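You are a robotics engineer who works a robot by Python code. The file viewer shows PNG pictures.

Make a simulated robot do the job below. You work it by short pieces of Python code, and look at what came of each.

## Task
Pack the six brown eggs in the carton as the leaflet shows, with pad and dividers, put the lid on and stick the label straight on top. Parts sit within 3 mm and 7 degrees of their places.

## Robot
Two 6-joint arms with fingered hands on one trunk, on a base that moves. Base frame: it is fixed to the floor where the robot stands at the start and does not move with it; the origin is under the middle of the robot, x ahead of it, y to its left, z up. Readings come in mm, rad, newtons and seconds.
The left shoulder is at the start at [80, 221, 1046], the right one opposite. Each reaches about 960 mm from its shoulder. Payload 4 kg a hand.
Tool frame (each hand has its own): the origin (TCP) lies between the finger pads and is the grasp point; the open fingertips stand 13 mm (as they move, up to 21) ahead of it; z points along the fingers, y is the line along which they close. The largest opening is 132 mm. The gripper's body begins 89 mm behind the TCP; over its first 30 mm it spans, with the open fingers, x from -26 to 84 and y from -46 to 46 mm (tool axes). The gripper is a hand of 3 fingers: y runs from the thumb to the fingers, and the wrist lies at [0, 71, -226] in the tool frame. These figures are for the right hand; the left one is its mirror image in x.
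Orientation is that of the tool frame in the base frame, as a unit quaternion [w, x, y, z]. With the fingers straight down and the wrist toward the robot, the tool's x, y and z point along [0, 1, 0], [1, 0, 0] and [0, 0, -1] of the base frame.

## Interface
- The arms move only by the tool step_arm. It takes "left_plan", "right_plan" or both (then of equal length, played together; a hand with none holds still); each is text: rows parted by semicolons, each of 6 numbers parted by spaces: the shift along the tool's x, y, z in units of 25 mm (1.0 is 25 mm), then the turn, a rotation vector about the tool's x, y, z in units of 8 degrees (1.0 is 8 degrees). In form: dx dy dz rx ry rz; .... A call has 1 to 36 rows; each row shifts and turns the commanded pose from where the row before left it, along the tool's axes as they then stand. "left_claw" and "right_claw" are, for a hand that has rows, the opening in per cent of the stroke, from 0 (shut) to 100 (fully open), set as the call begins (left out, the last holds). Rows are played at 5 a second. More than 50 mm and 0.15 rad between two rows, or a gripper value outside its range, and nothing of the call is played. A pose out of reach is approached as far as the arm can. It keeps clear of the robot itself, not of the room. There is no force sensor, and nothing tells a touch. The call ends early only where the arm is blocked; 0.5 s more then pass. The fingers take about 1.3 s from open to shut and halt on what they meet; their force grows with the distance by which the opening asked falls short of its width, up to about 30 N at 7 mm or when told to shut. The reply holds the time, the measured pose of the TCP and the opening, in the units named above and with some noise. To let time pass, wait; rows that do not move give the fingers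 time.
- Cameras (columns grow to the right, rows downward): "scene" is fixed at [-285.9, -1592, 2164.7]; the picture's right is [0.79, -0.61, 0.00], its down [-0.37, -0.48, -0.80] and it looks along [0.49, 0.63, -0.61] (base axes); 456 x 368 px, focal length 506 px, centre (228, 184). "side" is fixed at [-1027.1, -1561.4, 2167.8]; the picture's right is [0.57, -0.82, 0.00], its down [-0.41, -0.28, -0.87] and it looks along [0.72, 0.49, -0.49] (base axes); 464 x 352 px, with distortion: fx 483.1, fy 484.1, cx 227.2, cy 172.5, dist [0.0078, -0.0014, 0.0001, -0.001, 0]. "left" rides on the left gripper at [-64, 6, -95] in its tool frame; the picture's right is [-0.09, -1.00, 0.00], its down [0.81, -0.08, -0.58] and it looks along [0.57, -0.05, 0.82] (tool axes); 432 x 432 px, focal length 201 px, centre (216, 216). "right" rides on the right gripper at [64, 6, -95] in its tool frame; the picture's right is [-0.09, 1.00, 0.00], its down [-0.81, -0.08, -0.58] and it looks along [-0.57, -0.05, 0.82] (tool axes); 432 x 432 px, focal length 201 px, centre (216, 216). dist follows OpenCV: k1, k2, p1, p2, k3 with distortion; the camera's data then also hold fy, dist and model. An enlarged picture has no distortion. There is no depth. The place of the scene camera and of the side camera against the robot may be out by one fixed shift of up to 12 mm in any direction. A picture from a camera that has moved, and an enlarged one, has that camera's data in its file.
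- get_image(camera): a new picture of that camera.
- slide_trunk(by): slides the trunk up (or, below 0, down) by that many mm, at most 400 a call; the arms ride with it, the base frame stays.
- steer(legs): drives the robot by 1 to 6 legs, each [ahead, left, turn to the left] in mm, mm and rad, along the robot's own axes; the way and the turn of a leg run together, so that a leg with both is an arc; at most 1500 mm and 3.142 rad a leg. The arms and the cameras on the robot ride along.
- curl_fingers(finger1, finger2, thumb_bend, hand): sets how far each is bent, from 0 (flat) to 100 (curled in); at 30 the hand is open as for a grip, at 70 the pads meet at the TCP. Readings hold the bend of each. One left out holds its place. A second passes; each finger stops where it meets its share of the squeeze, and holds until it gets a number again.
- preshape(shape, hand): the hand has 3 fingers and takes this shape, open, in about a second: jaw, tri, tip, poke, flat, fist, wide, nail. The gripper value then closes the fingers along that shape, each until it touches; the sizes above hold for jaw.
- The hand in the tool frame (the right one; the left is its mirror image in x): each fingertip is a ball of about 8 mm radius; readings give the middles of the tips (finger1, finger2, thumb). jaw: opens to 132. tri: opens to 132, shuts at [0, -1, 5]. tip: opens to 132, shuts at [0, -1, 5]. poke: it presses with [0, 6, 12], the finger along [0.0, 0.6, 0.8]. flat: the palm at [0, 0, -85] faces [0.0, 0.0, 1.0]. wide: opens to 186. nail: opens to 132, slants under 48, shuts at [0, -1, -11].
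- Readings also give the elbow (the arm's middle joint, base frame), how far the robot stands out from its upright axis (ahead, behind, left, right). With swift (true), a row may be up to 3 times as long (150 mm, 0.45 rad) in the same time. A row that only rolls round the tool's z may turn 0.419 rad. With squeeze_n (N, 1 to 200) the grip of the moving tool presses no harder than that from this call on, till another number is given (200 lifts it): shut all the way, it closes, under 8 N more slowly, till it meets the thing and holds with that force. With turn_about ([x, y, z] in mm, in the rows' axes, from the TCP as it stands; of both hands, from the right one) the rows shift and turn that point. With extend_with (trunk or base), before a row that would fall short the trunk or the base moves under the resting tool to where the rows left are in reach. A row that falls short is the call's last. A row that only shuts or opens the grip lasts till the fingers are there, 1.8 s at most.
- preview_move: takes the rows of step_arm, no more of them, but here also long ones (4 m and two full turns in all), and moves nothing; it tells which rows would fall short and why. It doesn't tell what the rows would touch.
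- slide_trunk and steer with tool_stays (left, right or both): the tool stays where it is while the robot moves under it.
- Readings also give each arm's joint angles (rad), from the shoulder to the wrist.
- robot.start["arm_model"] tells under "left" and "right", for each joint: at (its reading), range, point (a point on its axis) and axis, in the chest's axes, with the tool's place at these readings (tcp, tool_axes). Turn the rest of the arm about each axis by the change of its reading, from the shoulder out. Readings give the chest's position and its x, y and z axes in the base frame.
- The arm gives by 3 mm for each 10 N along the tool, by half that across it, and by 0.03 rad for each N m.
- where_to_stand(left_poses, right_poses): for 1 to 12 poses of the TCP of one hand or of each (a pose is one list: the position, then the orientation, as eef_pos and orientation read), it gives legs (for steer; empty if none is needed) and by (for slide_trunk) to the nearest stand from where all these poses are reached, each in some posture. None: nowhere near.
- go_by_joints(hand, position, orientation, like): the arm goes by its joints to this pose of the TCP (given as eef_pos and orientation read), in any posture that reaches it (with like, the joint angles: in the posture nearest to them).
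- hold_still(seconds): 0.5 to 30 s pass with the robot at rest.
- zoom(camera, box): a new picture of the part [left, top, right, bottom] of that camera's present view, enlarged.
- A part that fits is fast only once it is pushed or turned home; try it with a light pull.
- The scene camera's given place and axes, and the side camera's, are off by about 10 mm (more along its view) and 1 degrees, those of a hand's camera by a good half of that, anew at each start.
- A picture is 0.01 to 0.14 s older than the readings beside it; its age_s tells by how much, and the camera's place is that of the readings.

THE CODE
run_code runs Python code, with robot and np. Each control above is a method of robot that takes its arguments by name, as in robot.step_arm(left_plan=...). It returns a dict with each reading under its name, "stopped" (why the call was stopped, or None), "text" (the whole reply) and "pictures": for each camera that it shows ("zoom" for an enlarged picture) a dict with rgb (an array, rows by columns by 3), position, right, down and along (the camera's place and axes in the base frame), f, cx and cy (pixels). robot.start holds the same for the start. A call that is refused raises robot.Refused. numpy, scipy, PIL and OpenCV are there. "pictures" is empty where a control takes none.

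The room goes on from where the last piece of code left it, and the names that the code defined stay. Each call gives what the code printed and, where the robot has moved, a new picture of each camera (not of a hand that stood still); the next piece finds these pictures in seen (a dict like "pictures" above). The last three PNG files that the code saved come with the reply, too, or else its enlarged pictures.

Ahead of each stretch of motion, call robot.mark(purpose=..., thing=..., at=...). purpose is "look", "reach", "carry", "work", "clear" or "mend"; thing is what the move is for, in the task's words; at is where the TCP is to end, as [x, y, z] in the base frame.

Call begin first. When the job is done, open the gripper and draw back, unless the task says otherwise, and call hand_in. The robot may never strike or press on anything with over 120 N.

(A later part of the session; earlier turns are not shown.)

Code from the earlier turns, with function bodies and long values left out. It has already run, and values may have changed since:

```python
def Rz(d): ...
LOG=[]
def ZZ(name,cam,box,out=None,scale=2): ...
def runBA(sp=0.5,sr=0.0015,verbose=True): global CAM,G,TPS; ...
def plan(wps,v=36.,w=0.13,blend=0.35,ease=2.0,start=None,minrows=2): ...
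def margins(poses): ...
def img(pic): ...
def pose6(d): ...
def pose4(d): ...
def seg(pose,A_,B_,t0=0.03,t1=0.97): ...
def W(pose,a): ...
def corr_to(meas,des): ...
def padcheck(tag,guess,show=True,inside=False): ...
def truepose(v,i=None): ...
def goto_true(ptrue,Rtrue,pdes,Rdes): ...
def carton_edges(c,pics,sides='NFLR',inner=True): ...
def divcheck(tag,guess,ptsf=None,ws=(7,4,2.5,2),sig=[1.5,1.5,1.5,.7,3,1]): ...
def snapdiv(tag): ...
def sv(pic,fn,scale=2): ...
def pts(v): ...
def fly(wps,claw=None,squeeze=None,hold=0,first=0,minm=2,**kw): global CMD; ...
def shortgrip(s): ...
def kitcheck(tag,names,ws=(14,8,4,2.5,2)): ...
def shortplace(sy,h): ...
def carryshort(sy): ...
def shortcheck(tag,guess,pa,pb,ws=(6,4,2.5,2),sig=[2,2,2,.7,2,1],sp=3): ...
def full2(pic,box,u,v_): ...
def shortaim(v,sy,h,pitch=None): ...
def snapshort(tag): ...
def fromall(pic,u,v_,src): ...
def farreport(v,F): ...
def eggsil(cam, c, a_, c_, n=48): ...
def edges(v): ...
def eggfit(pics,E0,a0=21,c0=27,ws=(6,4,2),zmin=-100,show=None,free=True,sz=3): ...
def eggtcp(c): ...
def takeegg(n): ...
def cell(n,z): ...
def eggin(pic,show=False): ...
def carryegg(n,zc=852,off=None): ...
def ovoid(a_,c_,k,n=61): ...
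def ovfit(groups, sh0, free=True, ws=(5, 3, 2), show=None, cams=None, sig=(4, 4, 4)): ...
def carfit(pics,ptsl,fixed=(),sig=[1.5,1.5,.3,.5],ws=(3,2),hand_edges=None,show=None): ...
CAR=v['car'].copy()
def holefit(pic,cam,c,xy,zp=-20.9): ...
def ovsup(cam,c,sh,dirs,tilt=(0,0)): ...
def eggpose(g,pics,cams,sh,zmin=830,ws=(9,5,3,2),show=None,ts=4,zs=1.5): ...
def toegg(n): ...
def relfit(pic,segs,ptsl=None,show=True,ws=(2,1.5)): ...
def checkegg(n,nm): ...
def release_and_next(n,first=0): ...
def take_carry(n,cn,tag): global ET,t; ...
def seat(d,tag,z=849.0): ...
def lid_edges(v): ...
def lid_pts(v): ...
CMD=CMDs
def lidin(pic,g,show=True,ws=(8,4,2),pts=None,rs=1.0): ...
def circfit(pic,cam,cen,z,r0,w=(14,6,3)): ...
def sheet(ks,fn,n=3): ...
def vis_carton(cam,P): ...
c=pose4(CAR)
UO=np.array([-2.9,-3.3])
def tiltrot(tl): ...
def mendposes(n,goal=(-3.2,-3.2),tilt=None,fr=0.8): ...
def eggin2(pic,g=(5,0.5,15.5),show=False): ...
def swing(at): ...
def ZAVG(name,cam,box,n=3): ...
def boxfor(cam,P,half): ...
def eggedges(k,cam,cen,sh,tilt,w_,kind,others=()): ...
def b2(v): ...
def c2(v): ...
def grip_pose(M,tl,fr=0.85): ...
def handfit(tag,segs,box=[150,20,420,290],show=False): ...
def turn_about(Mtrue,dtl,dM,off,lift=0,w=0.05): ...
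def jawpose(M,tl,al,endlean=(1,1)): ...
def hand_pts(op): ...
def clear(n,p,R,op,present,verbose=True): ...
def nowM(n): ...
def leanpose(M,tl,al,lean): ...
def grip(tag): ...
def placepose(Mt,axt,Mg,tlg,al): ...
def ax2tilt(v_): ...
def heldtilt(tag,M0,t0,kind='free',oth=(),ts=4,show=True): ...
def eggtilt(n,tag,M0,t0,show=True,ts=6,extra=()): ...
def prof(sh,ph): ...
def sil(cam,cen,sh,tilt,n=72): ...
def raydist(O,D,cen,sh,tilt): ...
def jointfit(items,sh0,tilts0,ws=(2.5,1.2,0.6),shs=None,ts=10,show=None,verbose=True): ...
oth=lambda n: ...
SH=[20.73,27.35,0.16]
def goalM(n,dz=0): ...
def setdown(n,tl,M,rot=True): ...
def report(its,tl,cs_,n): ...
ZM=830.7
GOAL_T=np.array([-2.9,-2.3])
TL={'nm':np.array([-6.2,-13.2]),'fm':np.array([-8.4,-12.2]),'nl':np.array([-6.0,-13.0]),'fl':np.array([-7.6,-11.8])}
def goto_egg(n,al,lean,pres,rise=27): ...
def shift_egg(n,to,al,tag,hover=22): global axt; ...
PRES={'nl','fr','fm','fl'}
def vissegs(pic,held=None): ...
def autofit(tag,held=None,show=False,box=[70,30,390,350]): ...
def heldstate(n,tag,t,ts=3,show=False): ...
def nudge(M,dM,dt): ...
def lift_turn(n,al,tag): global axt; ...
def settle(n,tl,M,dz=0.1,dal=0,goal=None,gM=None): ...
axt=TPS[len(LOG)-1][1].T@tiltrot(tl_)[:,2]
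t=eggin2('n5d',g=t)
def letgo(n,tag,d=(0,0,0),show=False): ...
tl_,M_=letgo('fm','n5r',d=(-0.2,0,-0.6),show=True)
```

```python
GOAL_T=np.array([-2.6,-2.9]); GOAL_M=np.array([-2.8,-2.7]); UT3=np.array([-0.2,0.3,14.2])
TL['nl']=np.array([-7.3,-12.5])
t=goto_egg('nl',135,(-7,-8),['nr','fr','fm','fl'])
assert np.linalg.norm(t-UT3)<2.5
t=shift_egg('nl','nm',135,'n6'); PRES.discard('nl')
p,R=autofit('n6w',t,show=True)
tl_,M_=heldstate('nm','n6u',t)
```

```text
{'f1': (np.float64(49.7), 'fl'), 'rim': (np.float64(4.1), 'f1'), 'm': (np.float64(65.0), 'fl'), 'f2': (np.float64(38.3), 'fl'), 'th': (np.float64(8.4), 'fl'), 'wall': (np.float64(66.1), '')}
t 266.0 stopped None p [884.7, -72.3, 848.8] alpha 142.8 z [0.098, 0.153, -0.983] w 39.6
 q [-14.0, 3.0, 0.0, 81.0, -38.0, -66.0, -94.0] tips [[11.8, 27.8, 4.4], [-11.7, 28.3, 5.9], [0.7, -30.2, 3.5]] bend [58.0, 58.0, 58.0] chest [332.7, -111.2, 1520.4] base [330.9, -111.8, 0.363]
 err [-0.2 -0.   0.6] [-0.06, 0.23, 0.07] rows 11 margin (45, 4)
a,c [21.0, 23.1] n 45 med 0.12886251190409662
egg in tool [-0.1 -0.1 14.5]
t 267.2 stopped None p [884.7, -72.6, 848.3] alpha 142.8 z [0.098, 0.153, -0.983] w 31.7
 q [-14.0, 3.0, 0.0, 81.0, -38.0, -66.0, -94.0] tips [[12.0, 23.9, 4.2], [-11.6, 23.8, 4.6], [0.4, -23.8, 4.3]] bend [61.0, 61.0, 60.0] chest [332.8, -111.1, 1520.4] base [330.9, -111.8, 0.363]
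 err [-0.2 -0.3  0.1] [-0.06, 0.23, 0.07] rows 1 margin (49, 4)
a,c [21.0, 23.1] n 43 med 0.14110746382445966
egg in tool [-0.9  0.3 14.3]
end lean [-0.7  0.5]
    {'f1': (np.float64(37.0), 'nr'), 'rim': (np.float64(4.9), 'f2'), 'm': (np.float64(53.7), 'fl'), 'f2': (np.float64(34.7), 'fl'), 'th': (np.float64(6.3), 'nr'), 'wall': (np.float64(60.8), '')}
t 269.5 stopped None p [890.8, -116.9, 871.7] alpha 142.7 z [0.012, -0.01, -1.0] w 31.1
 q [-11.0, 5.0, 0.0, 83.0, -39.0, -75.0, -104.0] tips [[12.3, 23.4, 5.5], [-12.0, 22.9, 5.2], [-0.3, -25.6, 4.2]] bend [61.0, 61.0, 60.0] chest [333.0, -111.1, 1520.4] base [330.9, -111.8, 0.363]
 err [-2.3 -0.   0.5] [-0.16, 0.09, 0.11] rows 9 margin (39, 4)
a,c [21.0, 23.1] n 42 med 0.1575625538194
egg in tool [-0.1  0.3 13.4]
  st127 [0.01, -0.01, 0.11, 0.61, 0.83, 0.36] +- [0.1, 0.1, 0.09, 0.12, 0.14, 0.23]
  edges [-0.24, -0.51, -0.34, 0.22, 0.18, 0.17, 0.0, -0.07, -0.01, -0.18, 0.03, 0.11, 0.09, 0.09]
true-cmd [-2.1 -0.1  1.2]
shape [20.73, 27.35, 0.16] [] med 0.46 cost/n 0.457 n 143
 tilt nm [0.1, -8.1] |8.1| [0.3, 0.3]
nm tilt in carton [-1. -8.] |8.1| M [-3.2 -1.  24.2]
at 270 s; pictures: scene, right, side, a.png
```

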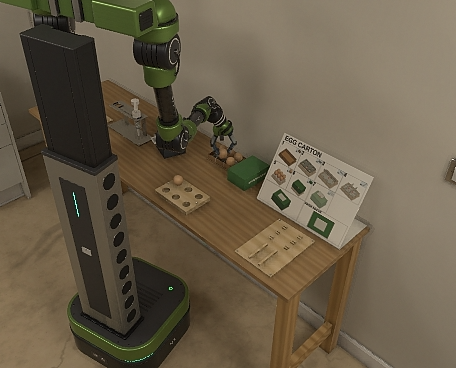

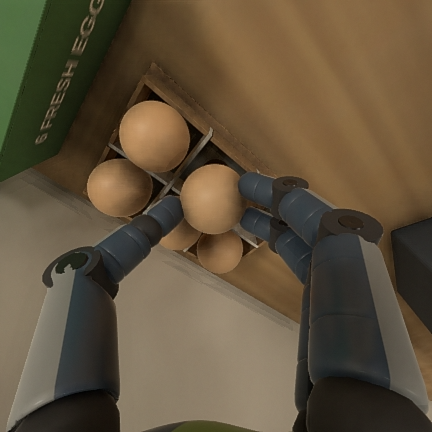

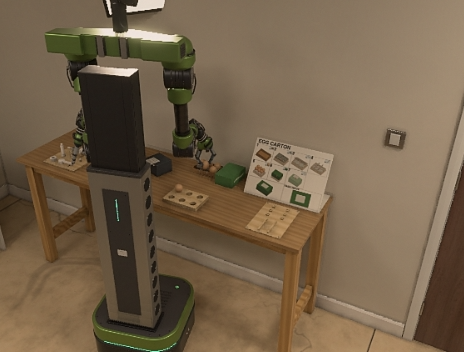

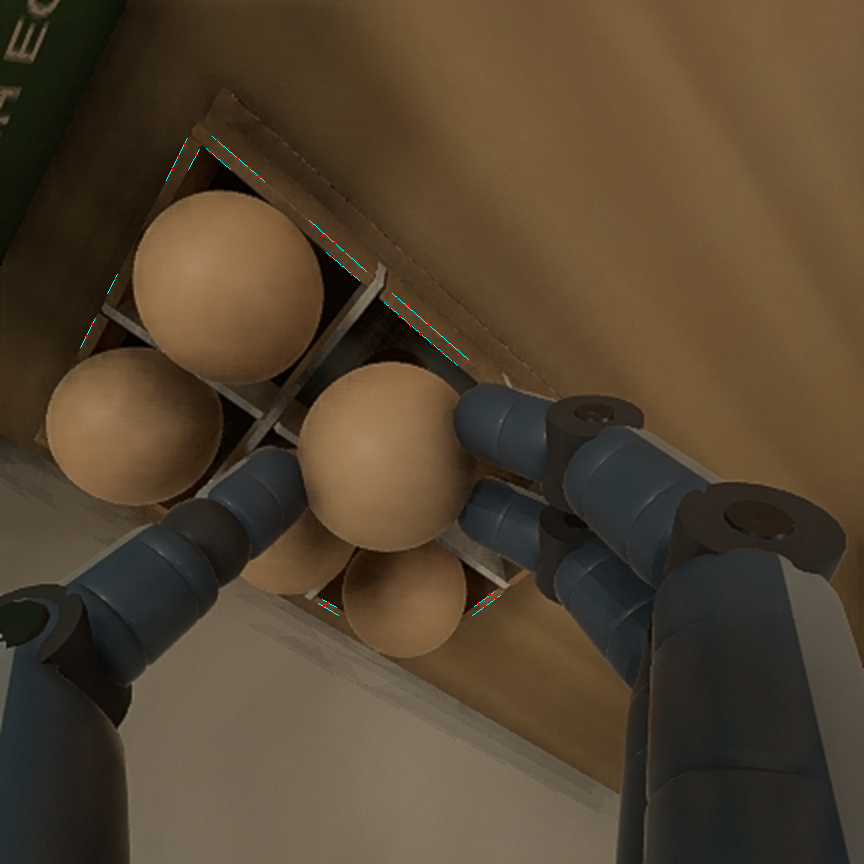

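```python
oo=[cell(m,834.4)+c[1]@np.r_[UO,0] for m in PRES]
its=[('n6u'+k,M_,'car',k,oo) for k in 'RSD']
_,tl,cs_=jointfit(its,SH,{k:tl_ for k in 'RSD'},ts=6,show=[i[0] for i in its]); report(its,tl,cs_,'nm')
```

```text
shape [20.73, 27.35, 0.16] [] med 0.36 cost/n 0.395 n 144
 tilt R [-0.7, -8.7] |8.7| [0.5, 0.6]
 tilt S [1.1, -7.6] |7.7| [0.4, 0.4]
 tilt D [-0.6, -8.9] |8.9| [0.6, 0.5]
n6uR [-1.9 -8.5] M [-3.3 -1.  24.5] U [-3.4 -1.7 28.6] s [-2.8  1.3  8.6]
n6uS [ 0.  -7.7] M [-2.6  0.  22.9] U [-2.6 -0.5 27.1] s [-2.6  2.2  7.1]
n6uD [-1.7 -8.7] M [-3.4 -0.7 23.8] U [-3.5 -1.3 27.9] s [-2.9  1.8  8. ]
at 270 s; pictures: a.png, b.png, c.png
```

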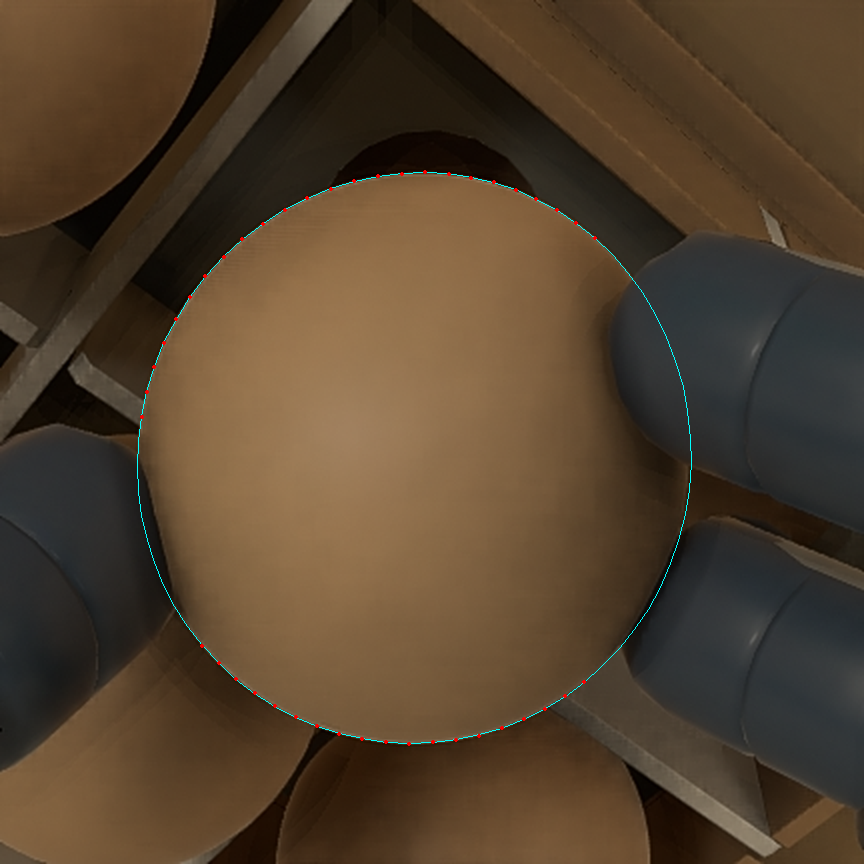

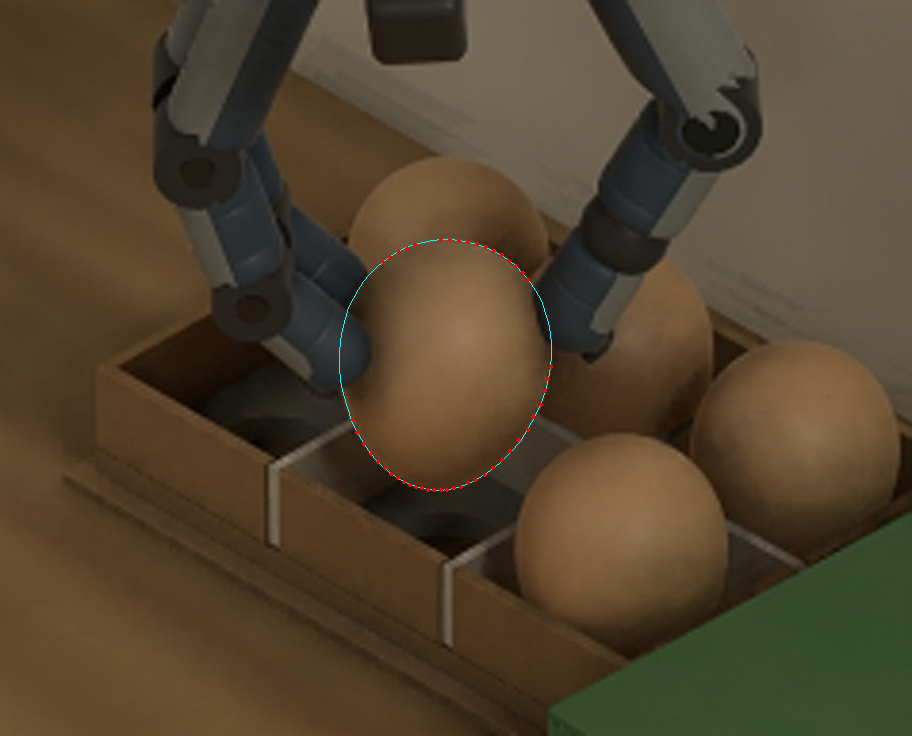

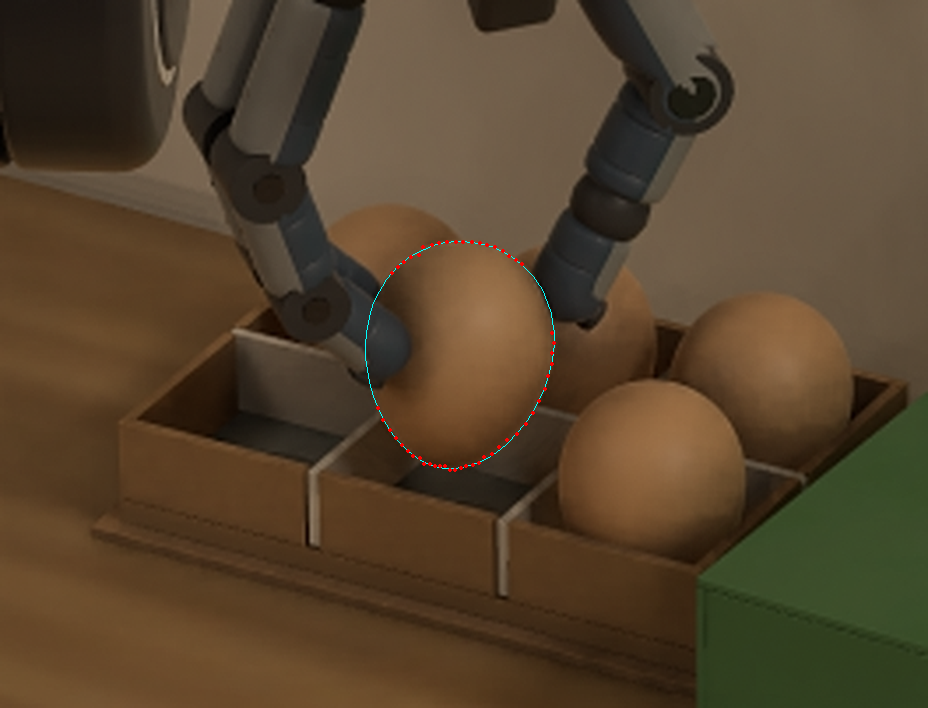

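```python
tl_=b2(np.array([-1.2,-8.2])); axt=TPS[len(LOG)-1][1].T@tiltrot(tl_)[:,2]
r=settle('nm',tl_,cell('nm',853.6)+c[1]@np.array([-2.5,-0.8,0]),dz=0.1)
z=ZZ('n6d','right',[120,110,310,300]); t=eggin2('n6d',g=t)
p,R=autofit('n6w2',t)
tl_,M_=heldstate('nm','n6v',t,show=True)
```

```text
end lean [-2.1  5.8]
    {'f1': (np.float64(36.9), 'nr'), 'rim': (np.float64(1.3), 'f2'), 'm': (np.float64(51.3), 'fl'), 'f2': (np.float64(33.6), 'fl'), 'th': (np.float64(7.4), 'fm'), 'wall': (np.float64(61.5), '')}
t 271.0 stopped None p [890.7, -115.5, 849.5] alpha 143.1 z [0.049, -0.094, -0.994] w 31.2
 q [-14.0, 6.0, 0.0, 76.0, -46.0, -74.0, -99.0] tips [[12.3, 23.4, 5.5], [-12.0, 22.9, 5.2], [-0.3, -25.6, 4.2]] bend [61.0, 61.0, 60.0] chest [332.6, -111.0, 1520.5] base [330.9, -111.8, 0.363]
 err [-1.7  1.6  1.1] [0.08, 0.06, 0.29] rows 6 margin (41, 4)
a,c [21.0, 23.1] n 41 med 0.0758726966627649
egg in tool [-0.1  0.3 12.8]
  st128 [0.0, -0.01, 0.08, -0.4, 0.56, -0.52] +- [0.1, 0.1, 0.1, 0.11, 0.12, 0.17]
  edges [-0.15, -0.54, 0.52, 0.24, 0.09, 0.08, None, -0.13, -0.14, 0.3, 0.04, 0.09, 0.08, -0.01]
true-cmd [-1.9  0.3  1. ]
shape [20.73, 27.35, 0.16] [] med 0.33 cost/n 0.248 n 78
 tilt nm [-2.8, -3.7] |4.6| [0.5, 1.0]
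nm tilt in carton [-3.3 -3.2] |4.6| M [-3.2 -2.5  1.9]
at 271 s; pictures: scene, right, side, a.png, b.png, c.png
```

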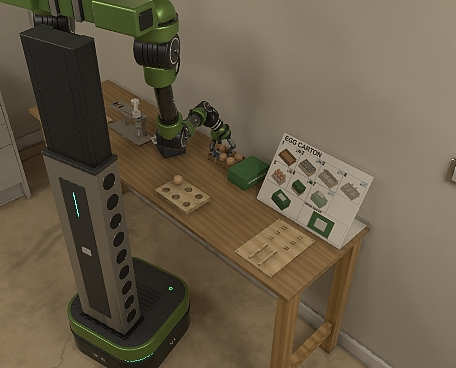

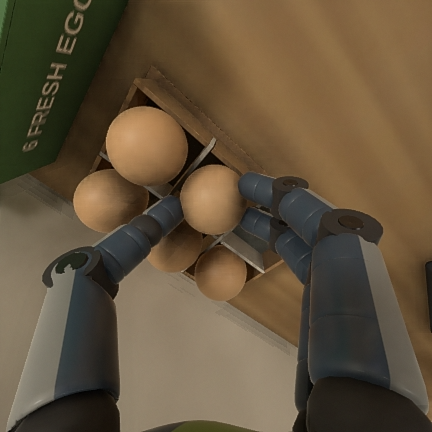

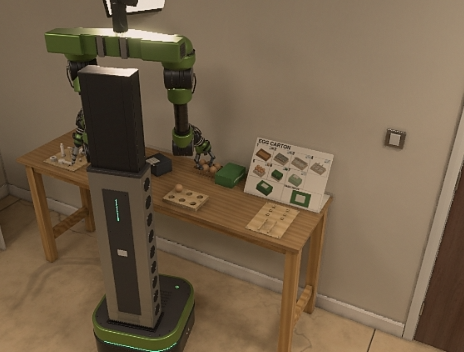

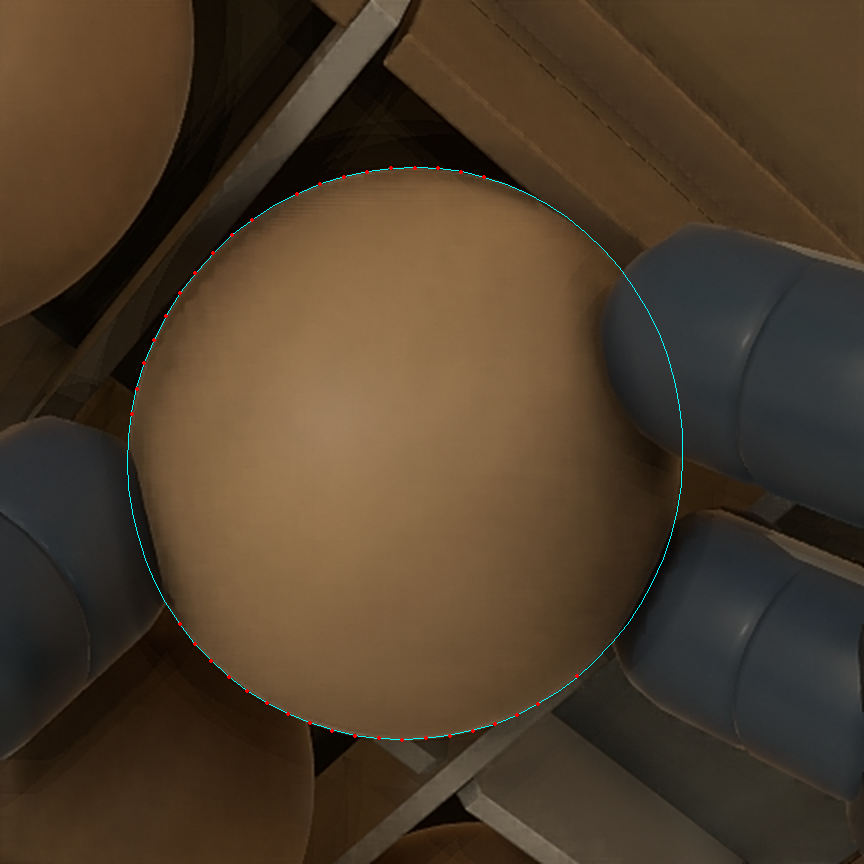

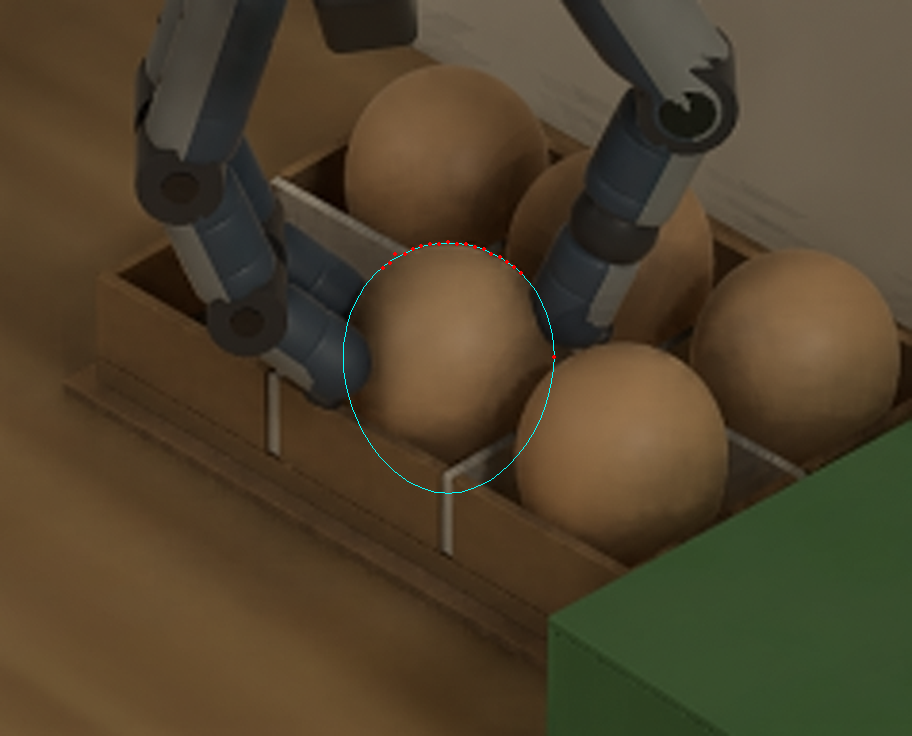

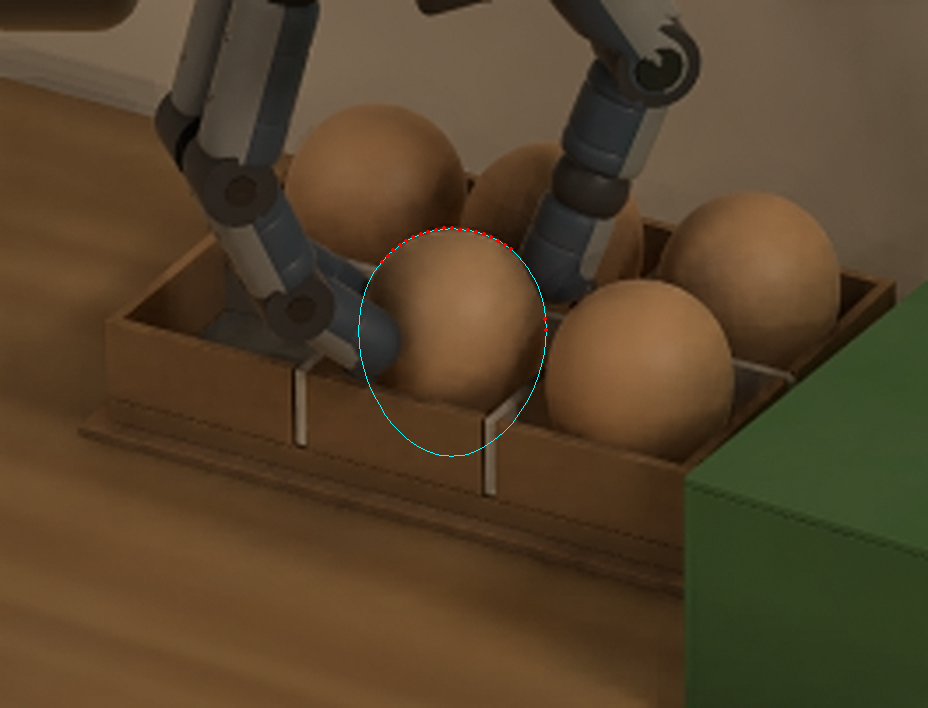

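```python
tl_,M_=letgo('nm','n6r',show=True)
```

```text
t 272.0 stopped None p [890.8, -115.3, 849.3] alpha 143.1 z [0.049, -0.094, -0.994] w 31.8
 q [-14.0, 6.0, 0.0, 76.0, -46.0, -74.0, -99.0] tips [[11.8, 24.6, 4.9], [-11.3, 23.9, 4.5], [-0.3, -25.6, 4.2]] bend [61.0, 61.0, 61.0] chest [332.5, -111.0, 1520.4] base [330.9, -111.8, 0.363]
 err [-1.6  1.8  0.9] [0.08, 0.06, 0.29] rows 2 margin (42, 4)
t 273.2 stopped None p [890.7, -116.9, 847.7] alpha 143.1 z [0.045, -0.096, -0.994] w 38.7
 q [-14.0, 6.0, 0.0, 76.0, -46.0, -74.0, -99.0] tips [[12.3, 26.8, 5.1], [-11.8, 27.4, 5.1], [-0.1, -28.4, 4.9]] bend [58.0, 58.0, 58.0] chest [332.8, -111.1, 1520.4] base [330.9, -111.8, 0.363]
 err [-1.7  0.2 -0.7] [-0.03, 0.27, 0.28] rows 2 margin (42, 4)
  st130 [-0.01, -0.01, 0.09, 2.27, 1.43, 0.59] +- [0.1, 0.1, 0.12, 0.14, 0.12, 0.14]
  edges [0.07, 0.49, 1.11, -0.02, -0.56, -0.15, -0.06, 0.08, 0.07, -0.05, 0.18, -0.1, -0.08]
true-cmd [ 0.6  0.2 -0.3]
shape [20.73, 27.35, 0.16] [] med 0.38 cost/n 1.042 n 62
 tilt nm [6.1, 7.6] |9.8| [0.7, 1.0]
nm tilt in carton [7.1 6.8] |9.8| M [-1.5 -3.5 -1.3]
at 274 s; pictures: scene, right, side, a.png, b.png, c.png
```

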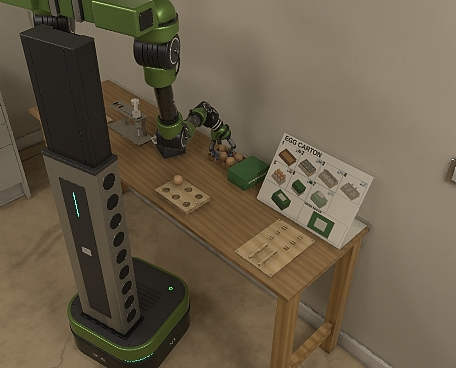

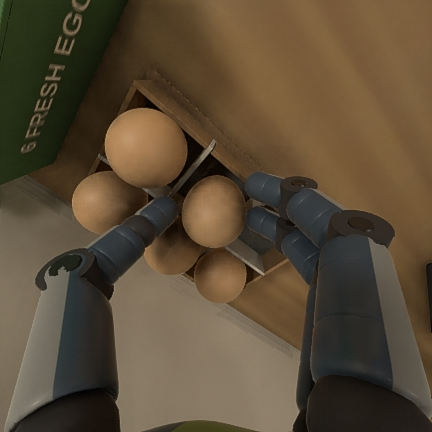

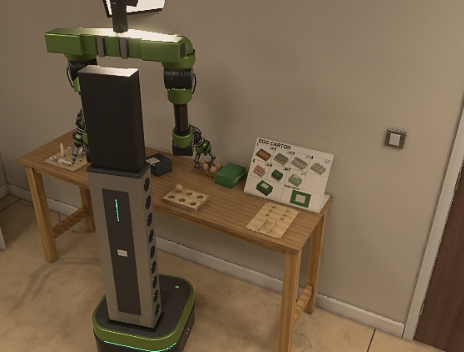

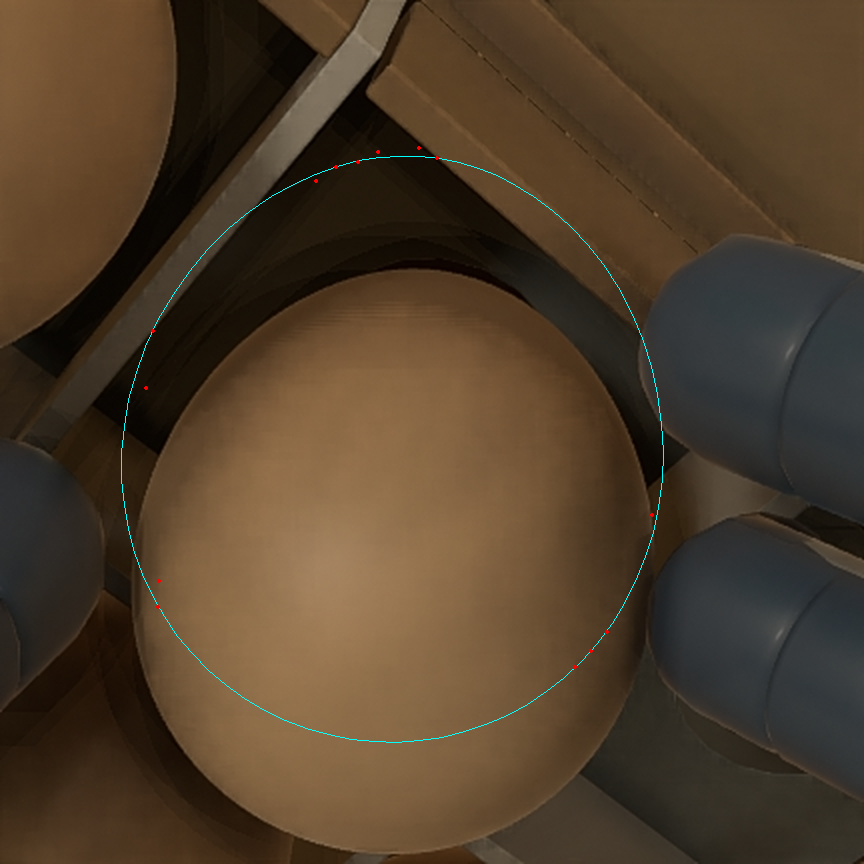

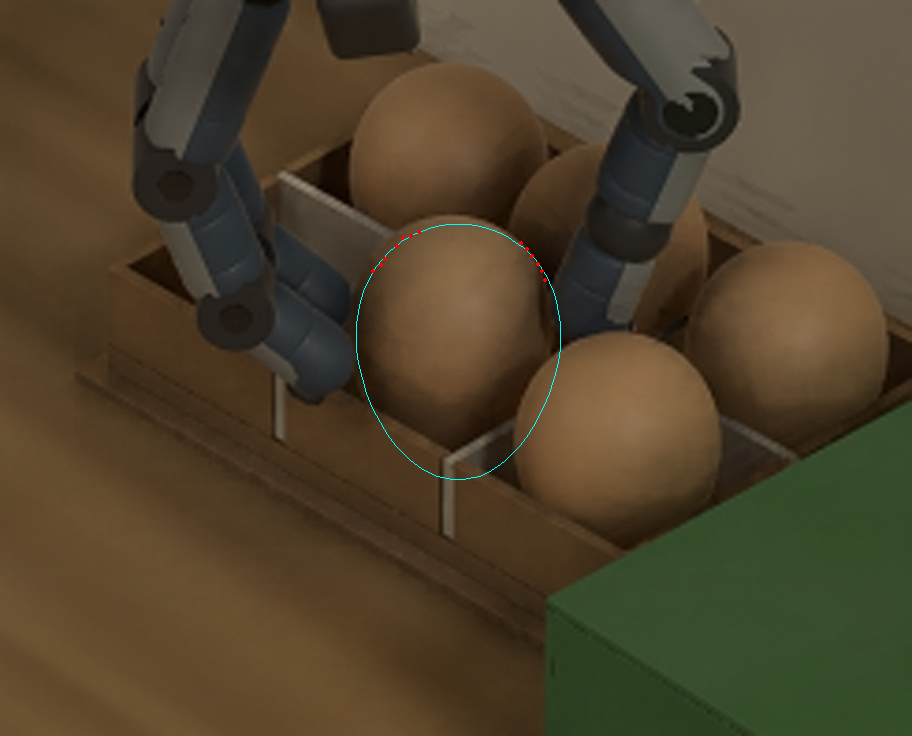

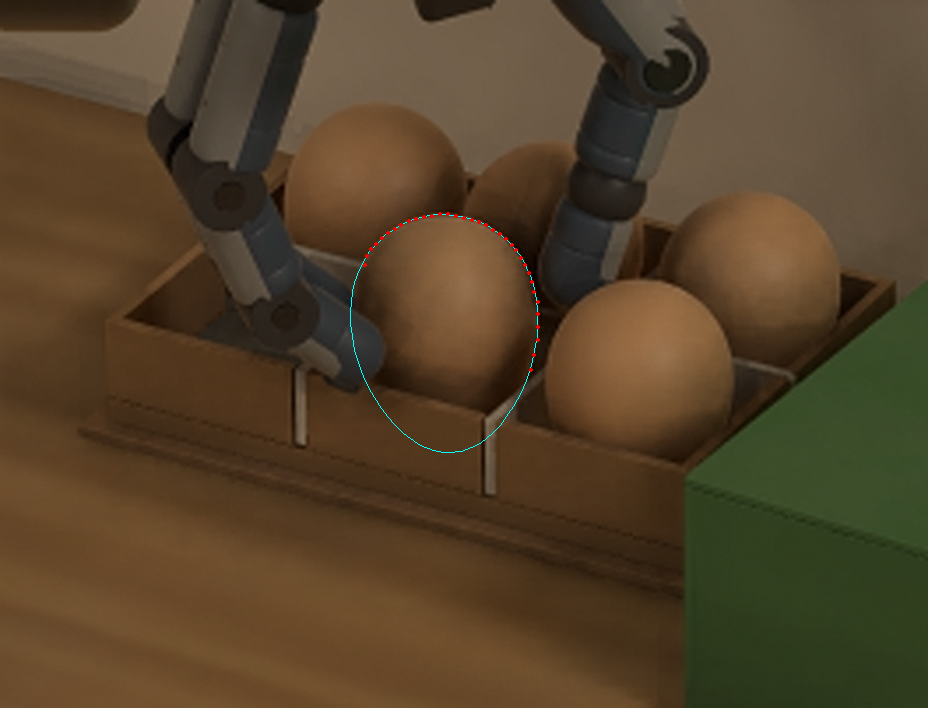

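```python
i=len(LOG)-1; TPS[i]=(CMD[0]+[-1.8,0.2,-0.2],TPS[i][1])
tl_,M_=eggtilt('nm','n6s',cell('nm',830.7)+c[1]@np.array([2.0,2.0,0]),b2(np.array([8,8.])),ts=8,show=True)
print(TPS[i][1].T@(M_+4.2*tiltrot(tl_)[:,2]-TPS[i][0]))
```

```text
shape [20.73, 27.35, 0.16] [] med 0.35 cost/n 0.290 n 116
 tilt nm [9.9, 9.5] |13.7| [0.2, 0.2]
nm tilt in carton [11.1  8.1] |13.7| M [3.1 3.1 0.6]
[-10.2  -0.3  13.1]
at 274 s; pictures: a.png, b.png, c.png
```

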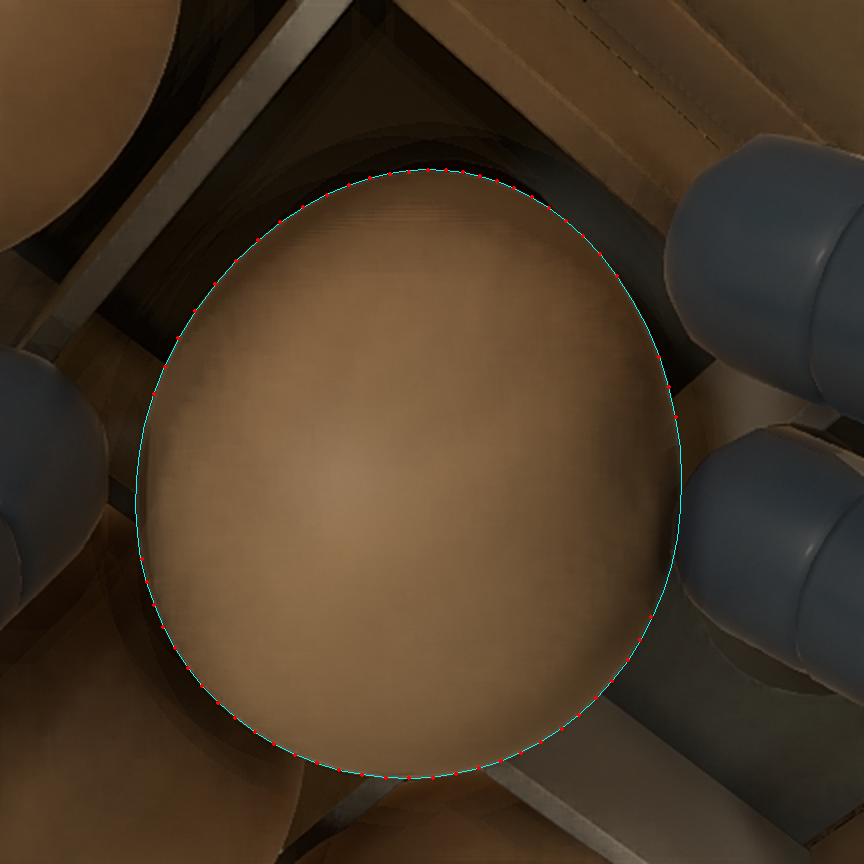

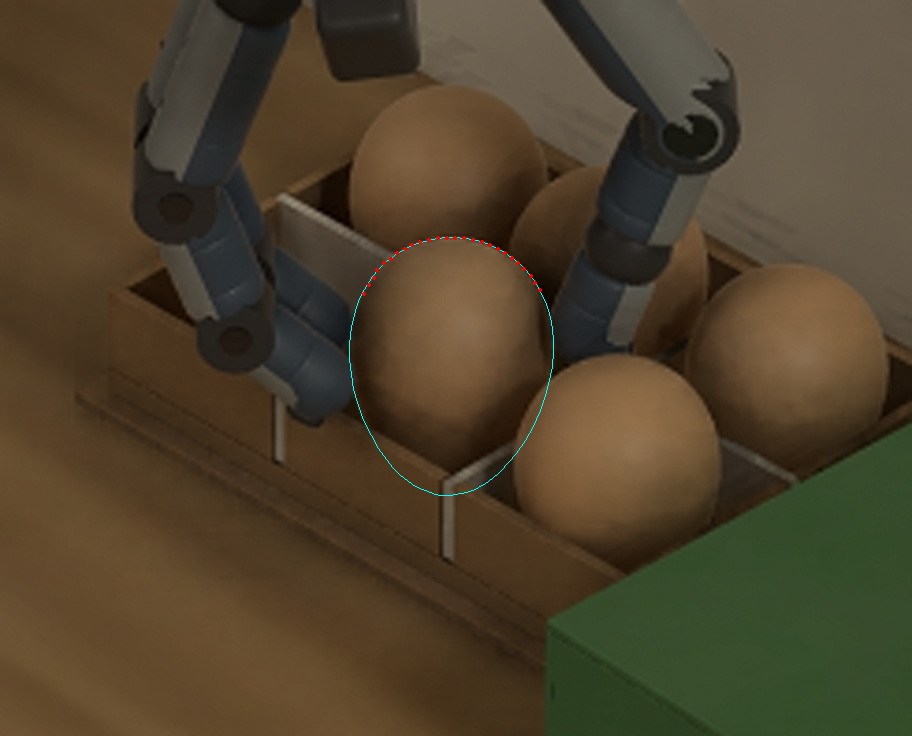

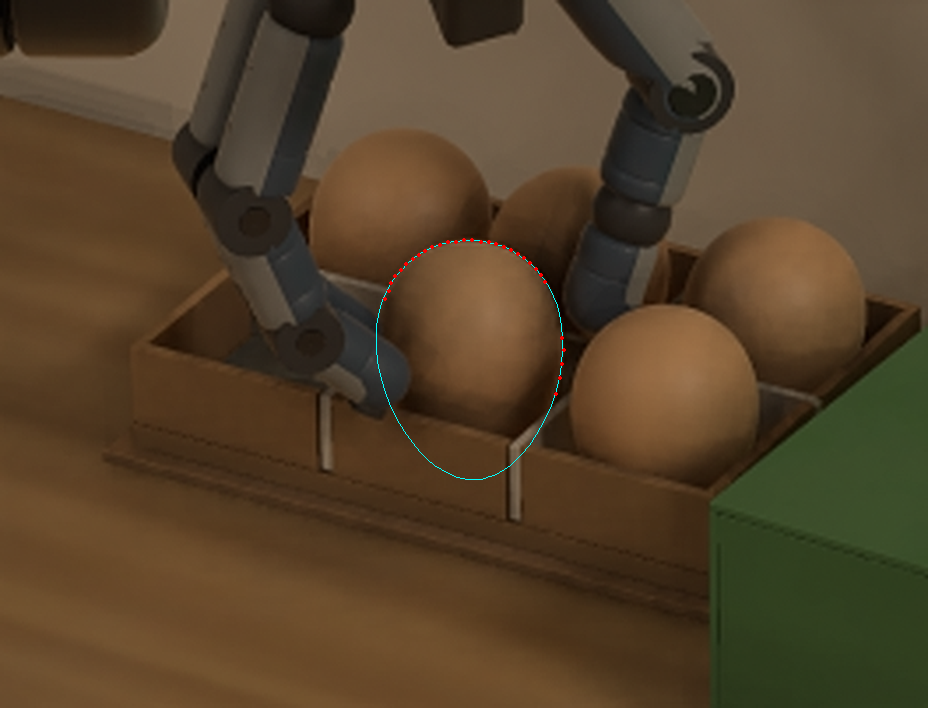

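```python
GOAL_T=np.array([-5.0,-1.2]); GOAL_M=np.array([-2.75,-1.3])
TL['nm']=tl_.copy(); OFFC=np.array([1.3,0.1,0]); UT3=np.array([-0.2,0.3,14.8])
p0,R0=leanpose(M_,tl_,CAR[3]+126,(8,6)); PRES.discard('nm'); clear('nm',p0,R0,43,list(PRES))
r=fly([(p0,R0,5)],claw=33,w=0.08)
z=ZZ('n7g','right',[120,110,310,300]); t=eggin2('n7g',g=UT3)
assert np.linalg.norm(t-UT3)<3
t=lift_turn('nm',131,'n7')
tl_,M_=heldstate('nm','n7u',t,show=True)
```

```text
{'f1': (np.float64(43.2), 'fl'), 'rim': (np.float64(6.3), 'th'), 'm': (np.float64(36.4), 'fl'), 'f2': (np.float64(20.1), 'fl'), 'th': (np.float64(0.3), 'fm'), 'wall': (np.float64(39.8), '')}
t 274.9 stopped None p [899.7, -107.4, 849.5] alpha 133.8 z [-0.126, -0.126, -0.984] w 42.8
 q [-13.0, 16.0, 0.0, 63.0, -42.0, -83.0, -97.0] tips [[12.6, 30.4, 4.8], [-11.4, 29.2, 4.4], [0.7, -30.9, 5.5]] bend [57.0, 57.0, 57.0] chest [334.2, -110.5, 1519.8] base [330.9, -111.8, 0.363]
 err [-1.1  1.3  0.6] [-0.21, 0.12, 0.09] rows 5 margin (32, 4)
a,c [21.0, 23.1] n 37 med 0.1393325724534089
egg in tool [ 1.3 -0.2 13.2]
t 276.3 stopped None p [899.7, -107.5, 849.8] alpha 133.8 z [-0.126, -0.126, -0.984] w 30.7
 q [-13.0, 16.0, 0.0, 63.0, -42.0, -83.0, -98.0] tips [[12.2, 23.5, 5.0], [-11.6, 22.7, 5.6], [0.4, -24.5, 4.1]] bend [60.0, 61.0, 61.0] chest [333.9, -110.7, 1519.8] base [330.9, -111.8, 0.363]
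 err [-1.1  1.2  0.9] [-0.21, 0.12, 0.09] rows 1 margin (32, 4)
a,c [21.0, 23.1] n 38 med 0.24390124555014037
egg in tool [ 3.1  1.6 11.4]
end lean [-7.9 -3.5]
    {'f1': (np.float64(36.4), 'nr'), 'rim': (np.float64(4.5), 'f1'), 'm': (np.float64(50.3), 'fl'), 'f2': (np.float64(27.2), 'fl'), 'th': (np.float64(6.4), 'fm'), 'wall': (np.float64(68.4), '')}
t 278.3 stopped None p [894.2, -112.7, 851.3] alpha 138.5 z [0.126, 0.079, -0.989] w 29.8
 q [-11.0, 2.0, 0.0, 82.0, -41.0, -68.0, -93.0] tips [[12.3, 23.5, 5.4], [-12.6, 22.7, 4.9], [0.0, -22.4, 3.7]] bend [61.0, 62.0, 61.0] chest [332.5, -111.2, 1520.5] base [330.8, -111.8, 0.363]
 err [-0.9  2.2  0.1] [-0.01, 0.11, -0.14] rows 8 margin (32, 4)
a,c [21.0, 23.1] n 38 med 0.20103945433984524
egg in tool [ 5.   2.4 11.1]
  st133 [0.02, 0.01, 0.05, -0.65, 0.37, -0.16] +- [0.1, 0.1, 0.09, 0.15, 0.12, 0.26]
  edges [-0.13, -0.54, -0.45, 0.2, 0.22, 0.34, 0.1, -0.14, 0.06, 0.22, 0.26, 0.16]
true-cmd [-1.5  1.   0.8]
shape [20.73, 27.35, 0.16] [] med 0.29 cost/n 0.361 n 78
 tilt nm [1.1, -1.0] |1.5| [0.3, 0.3]
nm tilt in carton [ 0.9 -1.1] |1.5| M [-0.4  1.1  1.3]
at 278 s; pictures: scene, right, side, a.png, b.png, c.png
```

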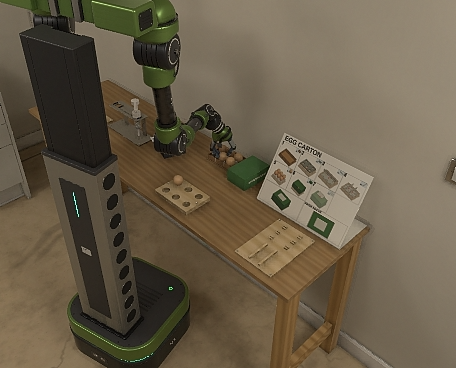

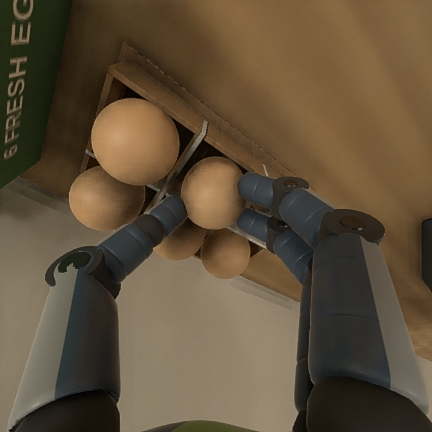

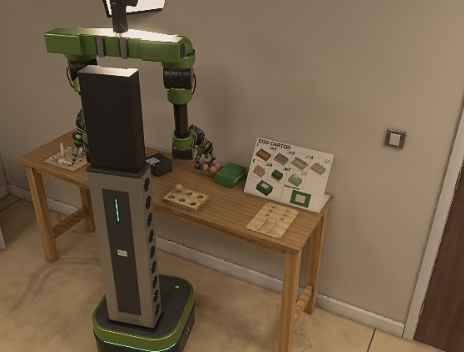

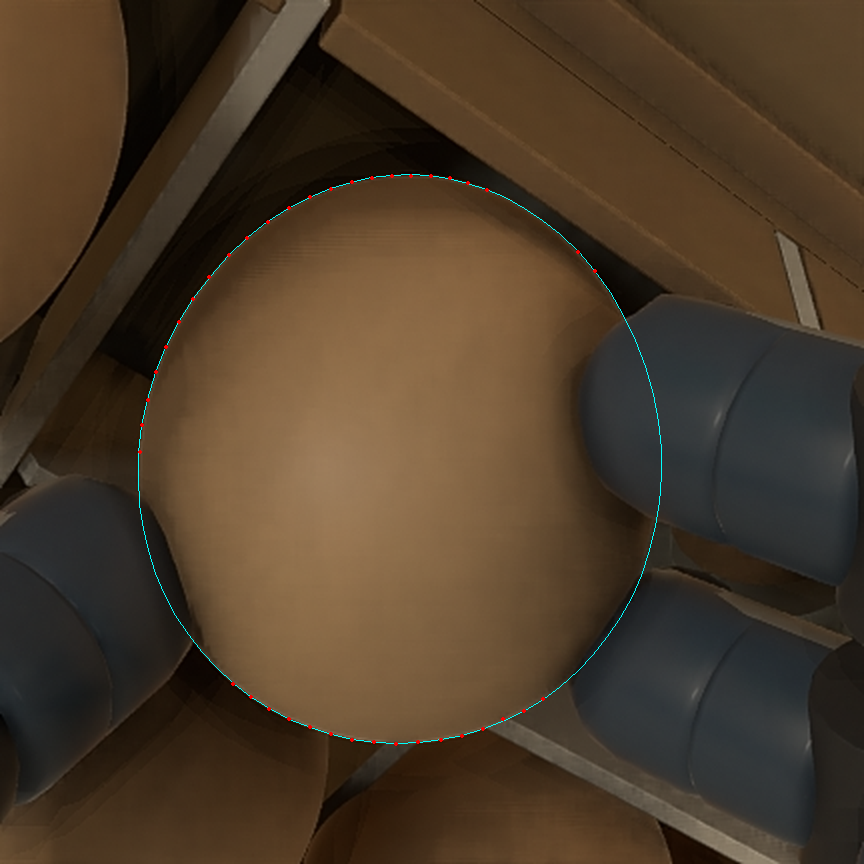

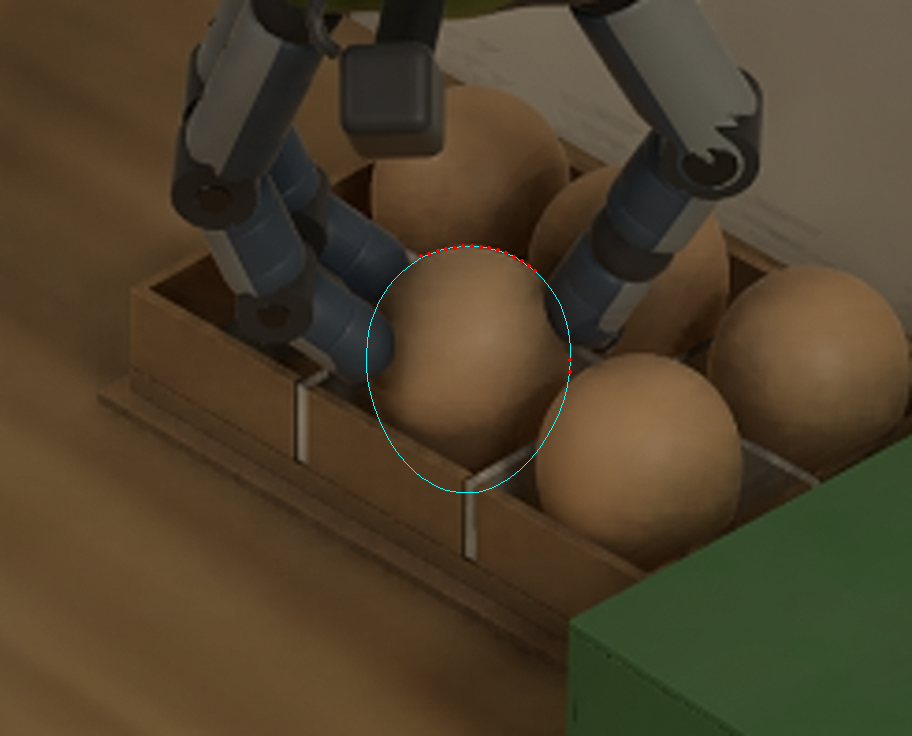

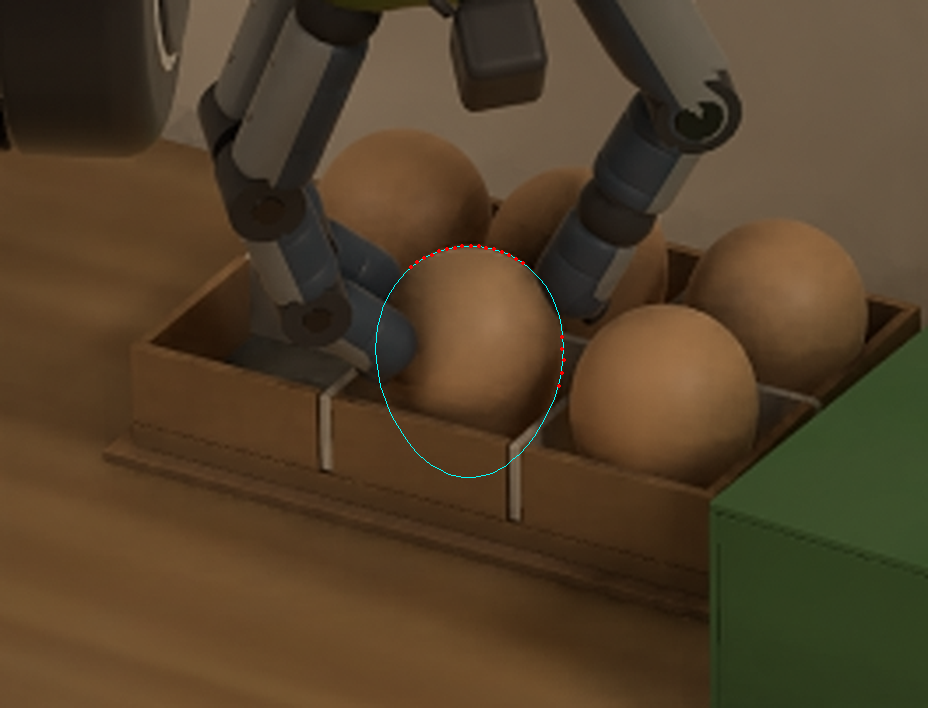

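```python
print(tl_,M_,c2(tl_),c[1].T@(M_-cell('nm',830)))
print(TPS[len(LOG)-1][0]-CMD[0])
ZZ('now','scene',[200,130,260,178]); ZZ('nowR','right',[70,30,390,350])
```

```text
[ 1.1 -1. ] [ 893.6 -113.4  831.3] [ 0.9 -1.1] [-0.4  1.1  1.3]
[-1.5  1.   0.8]
at 278 s; pictures: 861_zoom.png, 862_zoom.png
```

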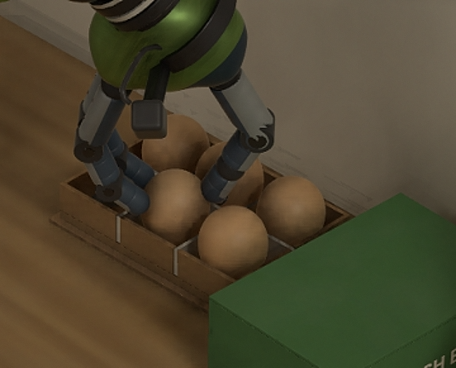

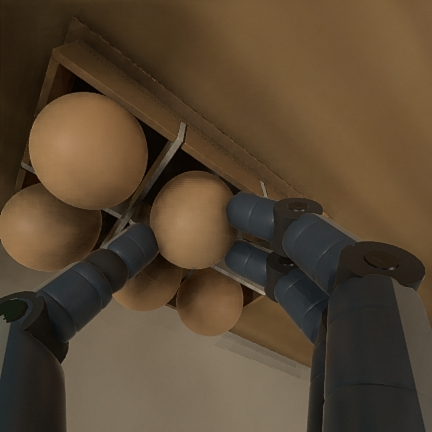

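```python
def settle2(n,tl,M,dz=0.1,dal=0,goal=None,gM=None,up=2.5):
    Mg=goalM(n,dz) if gM is None else cell(n,ZM+dz)+c[1]@np.r_[gM,0]
    dM=Mg-M; Qz=Rz(dal); dt=b2(GOAL_T if goal is None else np.array(goal))-Qz[:2,:2]@tl
    off=TPS[len(LOG)-1][0]-CMD[0]; Mc=M-off; c0,R0=CMD[0].copy(),CMD[1].copy(); Q=tiltrot(dt)@Qz
    pe=Mc+Q@(c0-Mc)+dM; print('end lean',c2(ax2tilt(-(Q@R0)[:,2])),'dM',dM); clear(n,pe,Q@R0,39,list(PRES))
    return [(c0+[0,0,up],R0,3),(pe+[0,0,up]+c[1]@np.array([.2,.2,0]),Q@R0,3),(pe,Q@R0,3)]
axt=TPS[len(LOG)-1][1].T@tiltrot(tl_)[:,2]
wp=settle2('nm',tl_,M_,dz=0.3)
print(wp[-1][0]); print(margins(plan(wp,w=0.07))[0])
```

```text
end lean [-13.8  -3.7] dM [-2.  -2.7 -0.3]
    {'f1': (np.float64(38.8), 'nr'), 'rim': (np.float64(2.2), 'f1'), 'm': (np.float64(57.2), 'fl'), 'f2': (np.float64(32.8), 'fl'), 'th': (np.float64(6.4), 'nr'), 'wall': (np.float64(75.0), '')}
[ 891.  -117.9  850.8]
(47, 4)
at 278 s; pictures: none, as the robot has not moved
```

```python
robot.mark(purpose='mend',thing='brown egg',at=[round(float(x),1) for x in wp[-1][0]])
r=fly(wp,w=0.07)
p,R=autofit('nmX')
tl_,M_=eggtilt('nm','nmX',goalM('nm'),b2(GOAL_T),ts=4,show=True)
```

```text
t 279.7 stopped None p [889.3, -117.2, 852.7] alpha 138.2 z [0.23, 0.094, -0.969] w 29.7
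 q [-13.0, -2.0, 0.0, 85.0, -47.0, -65.0, -87.0] tips [[12.3, 23.5, 5.4], [-11.9, 21.8, 3.4], [0.0, -22.4, 3.7]] bend [61.0, 62.0, 61.0] chest [332.4, -111.1, 1520.5] base [330.9, -111.8, 0.363]
 err [-1.7  0.7  1.9] [-0.03, -0.08, -0.05] rows 6 margin (47, 4)
  st134 [0.03, 0.0, 0.03, 0.2, 0.78, -0.38] +- [0.1, 0.1, 0.09, 0.35, 0.17, 0.57]
  edges [-0.03, -0.49, -0.41, 0.35, 0.35, 0.26, -0.13, 0.11, 0.14, None, 0.57]
true-cmd [-1.6  0.6  1. ]
shape [20.73, 27.35, 0.16] [] med 0.29 cost/n 0.250 n 66
 tilt nm [-7.4, -3.3] |8.1| [0.6, 0.9]
nm tilt in carton [-7.8 -2.3] |8.1| M [-1.9 -0.7  0.6]
at 280 s; pictures: scene, right, side, a.png, b.png, c.png
```

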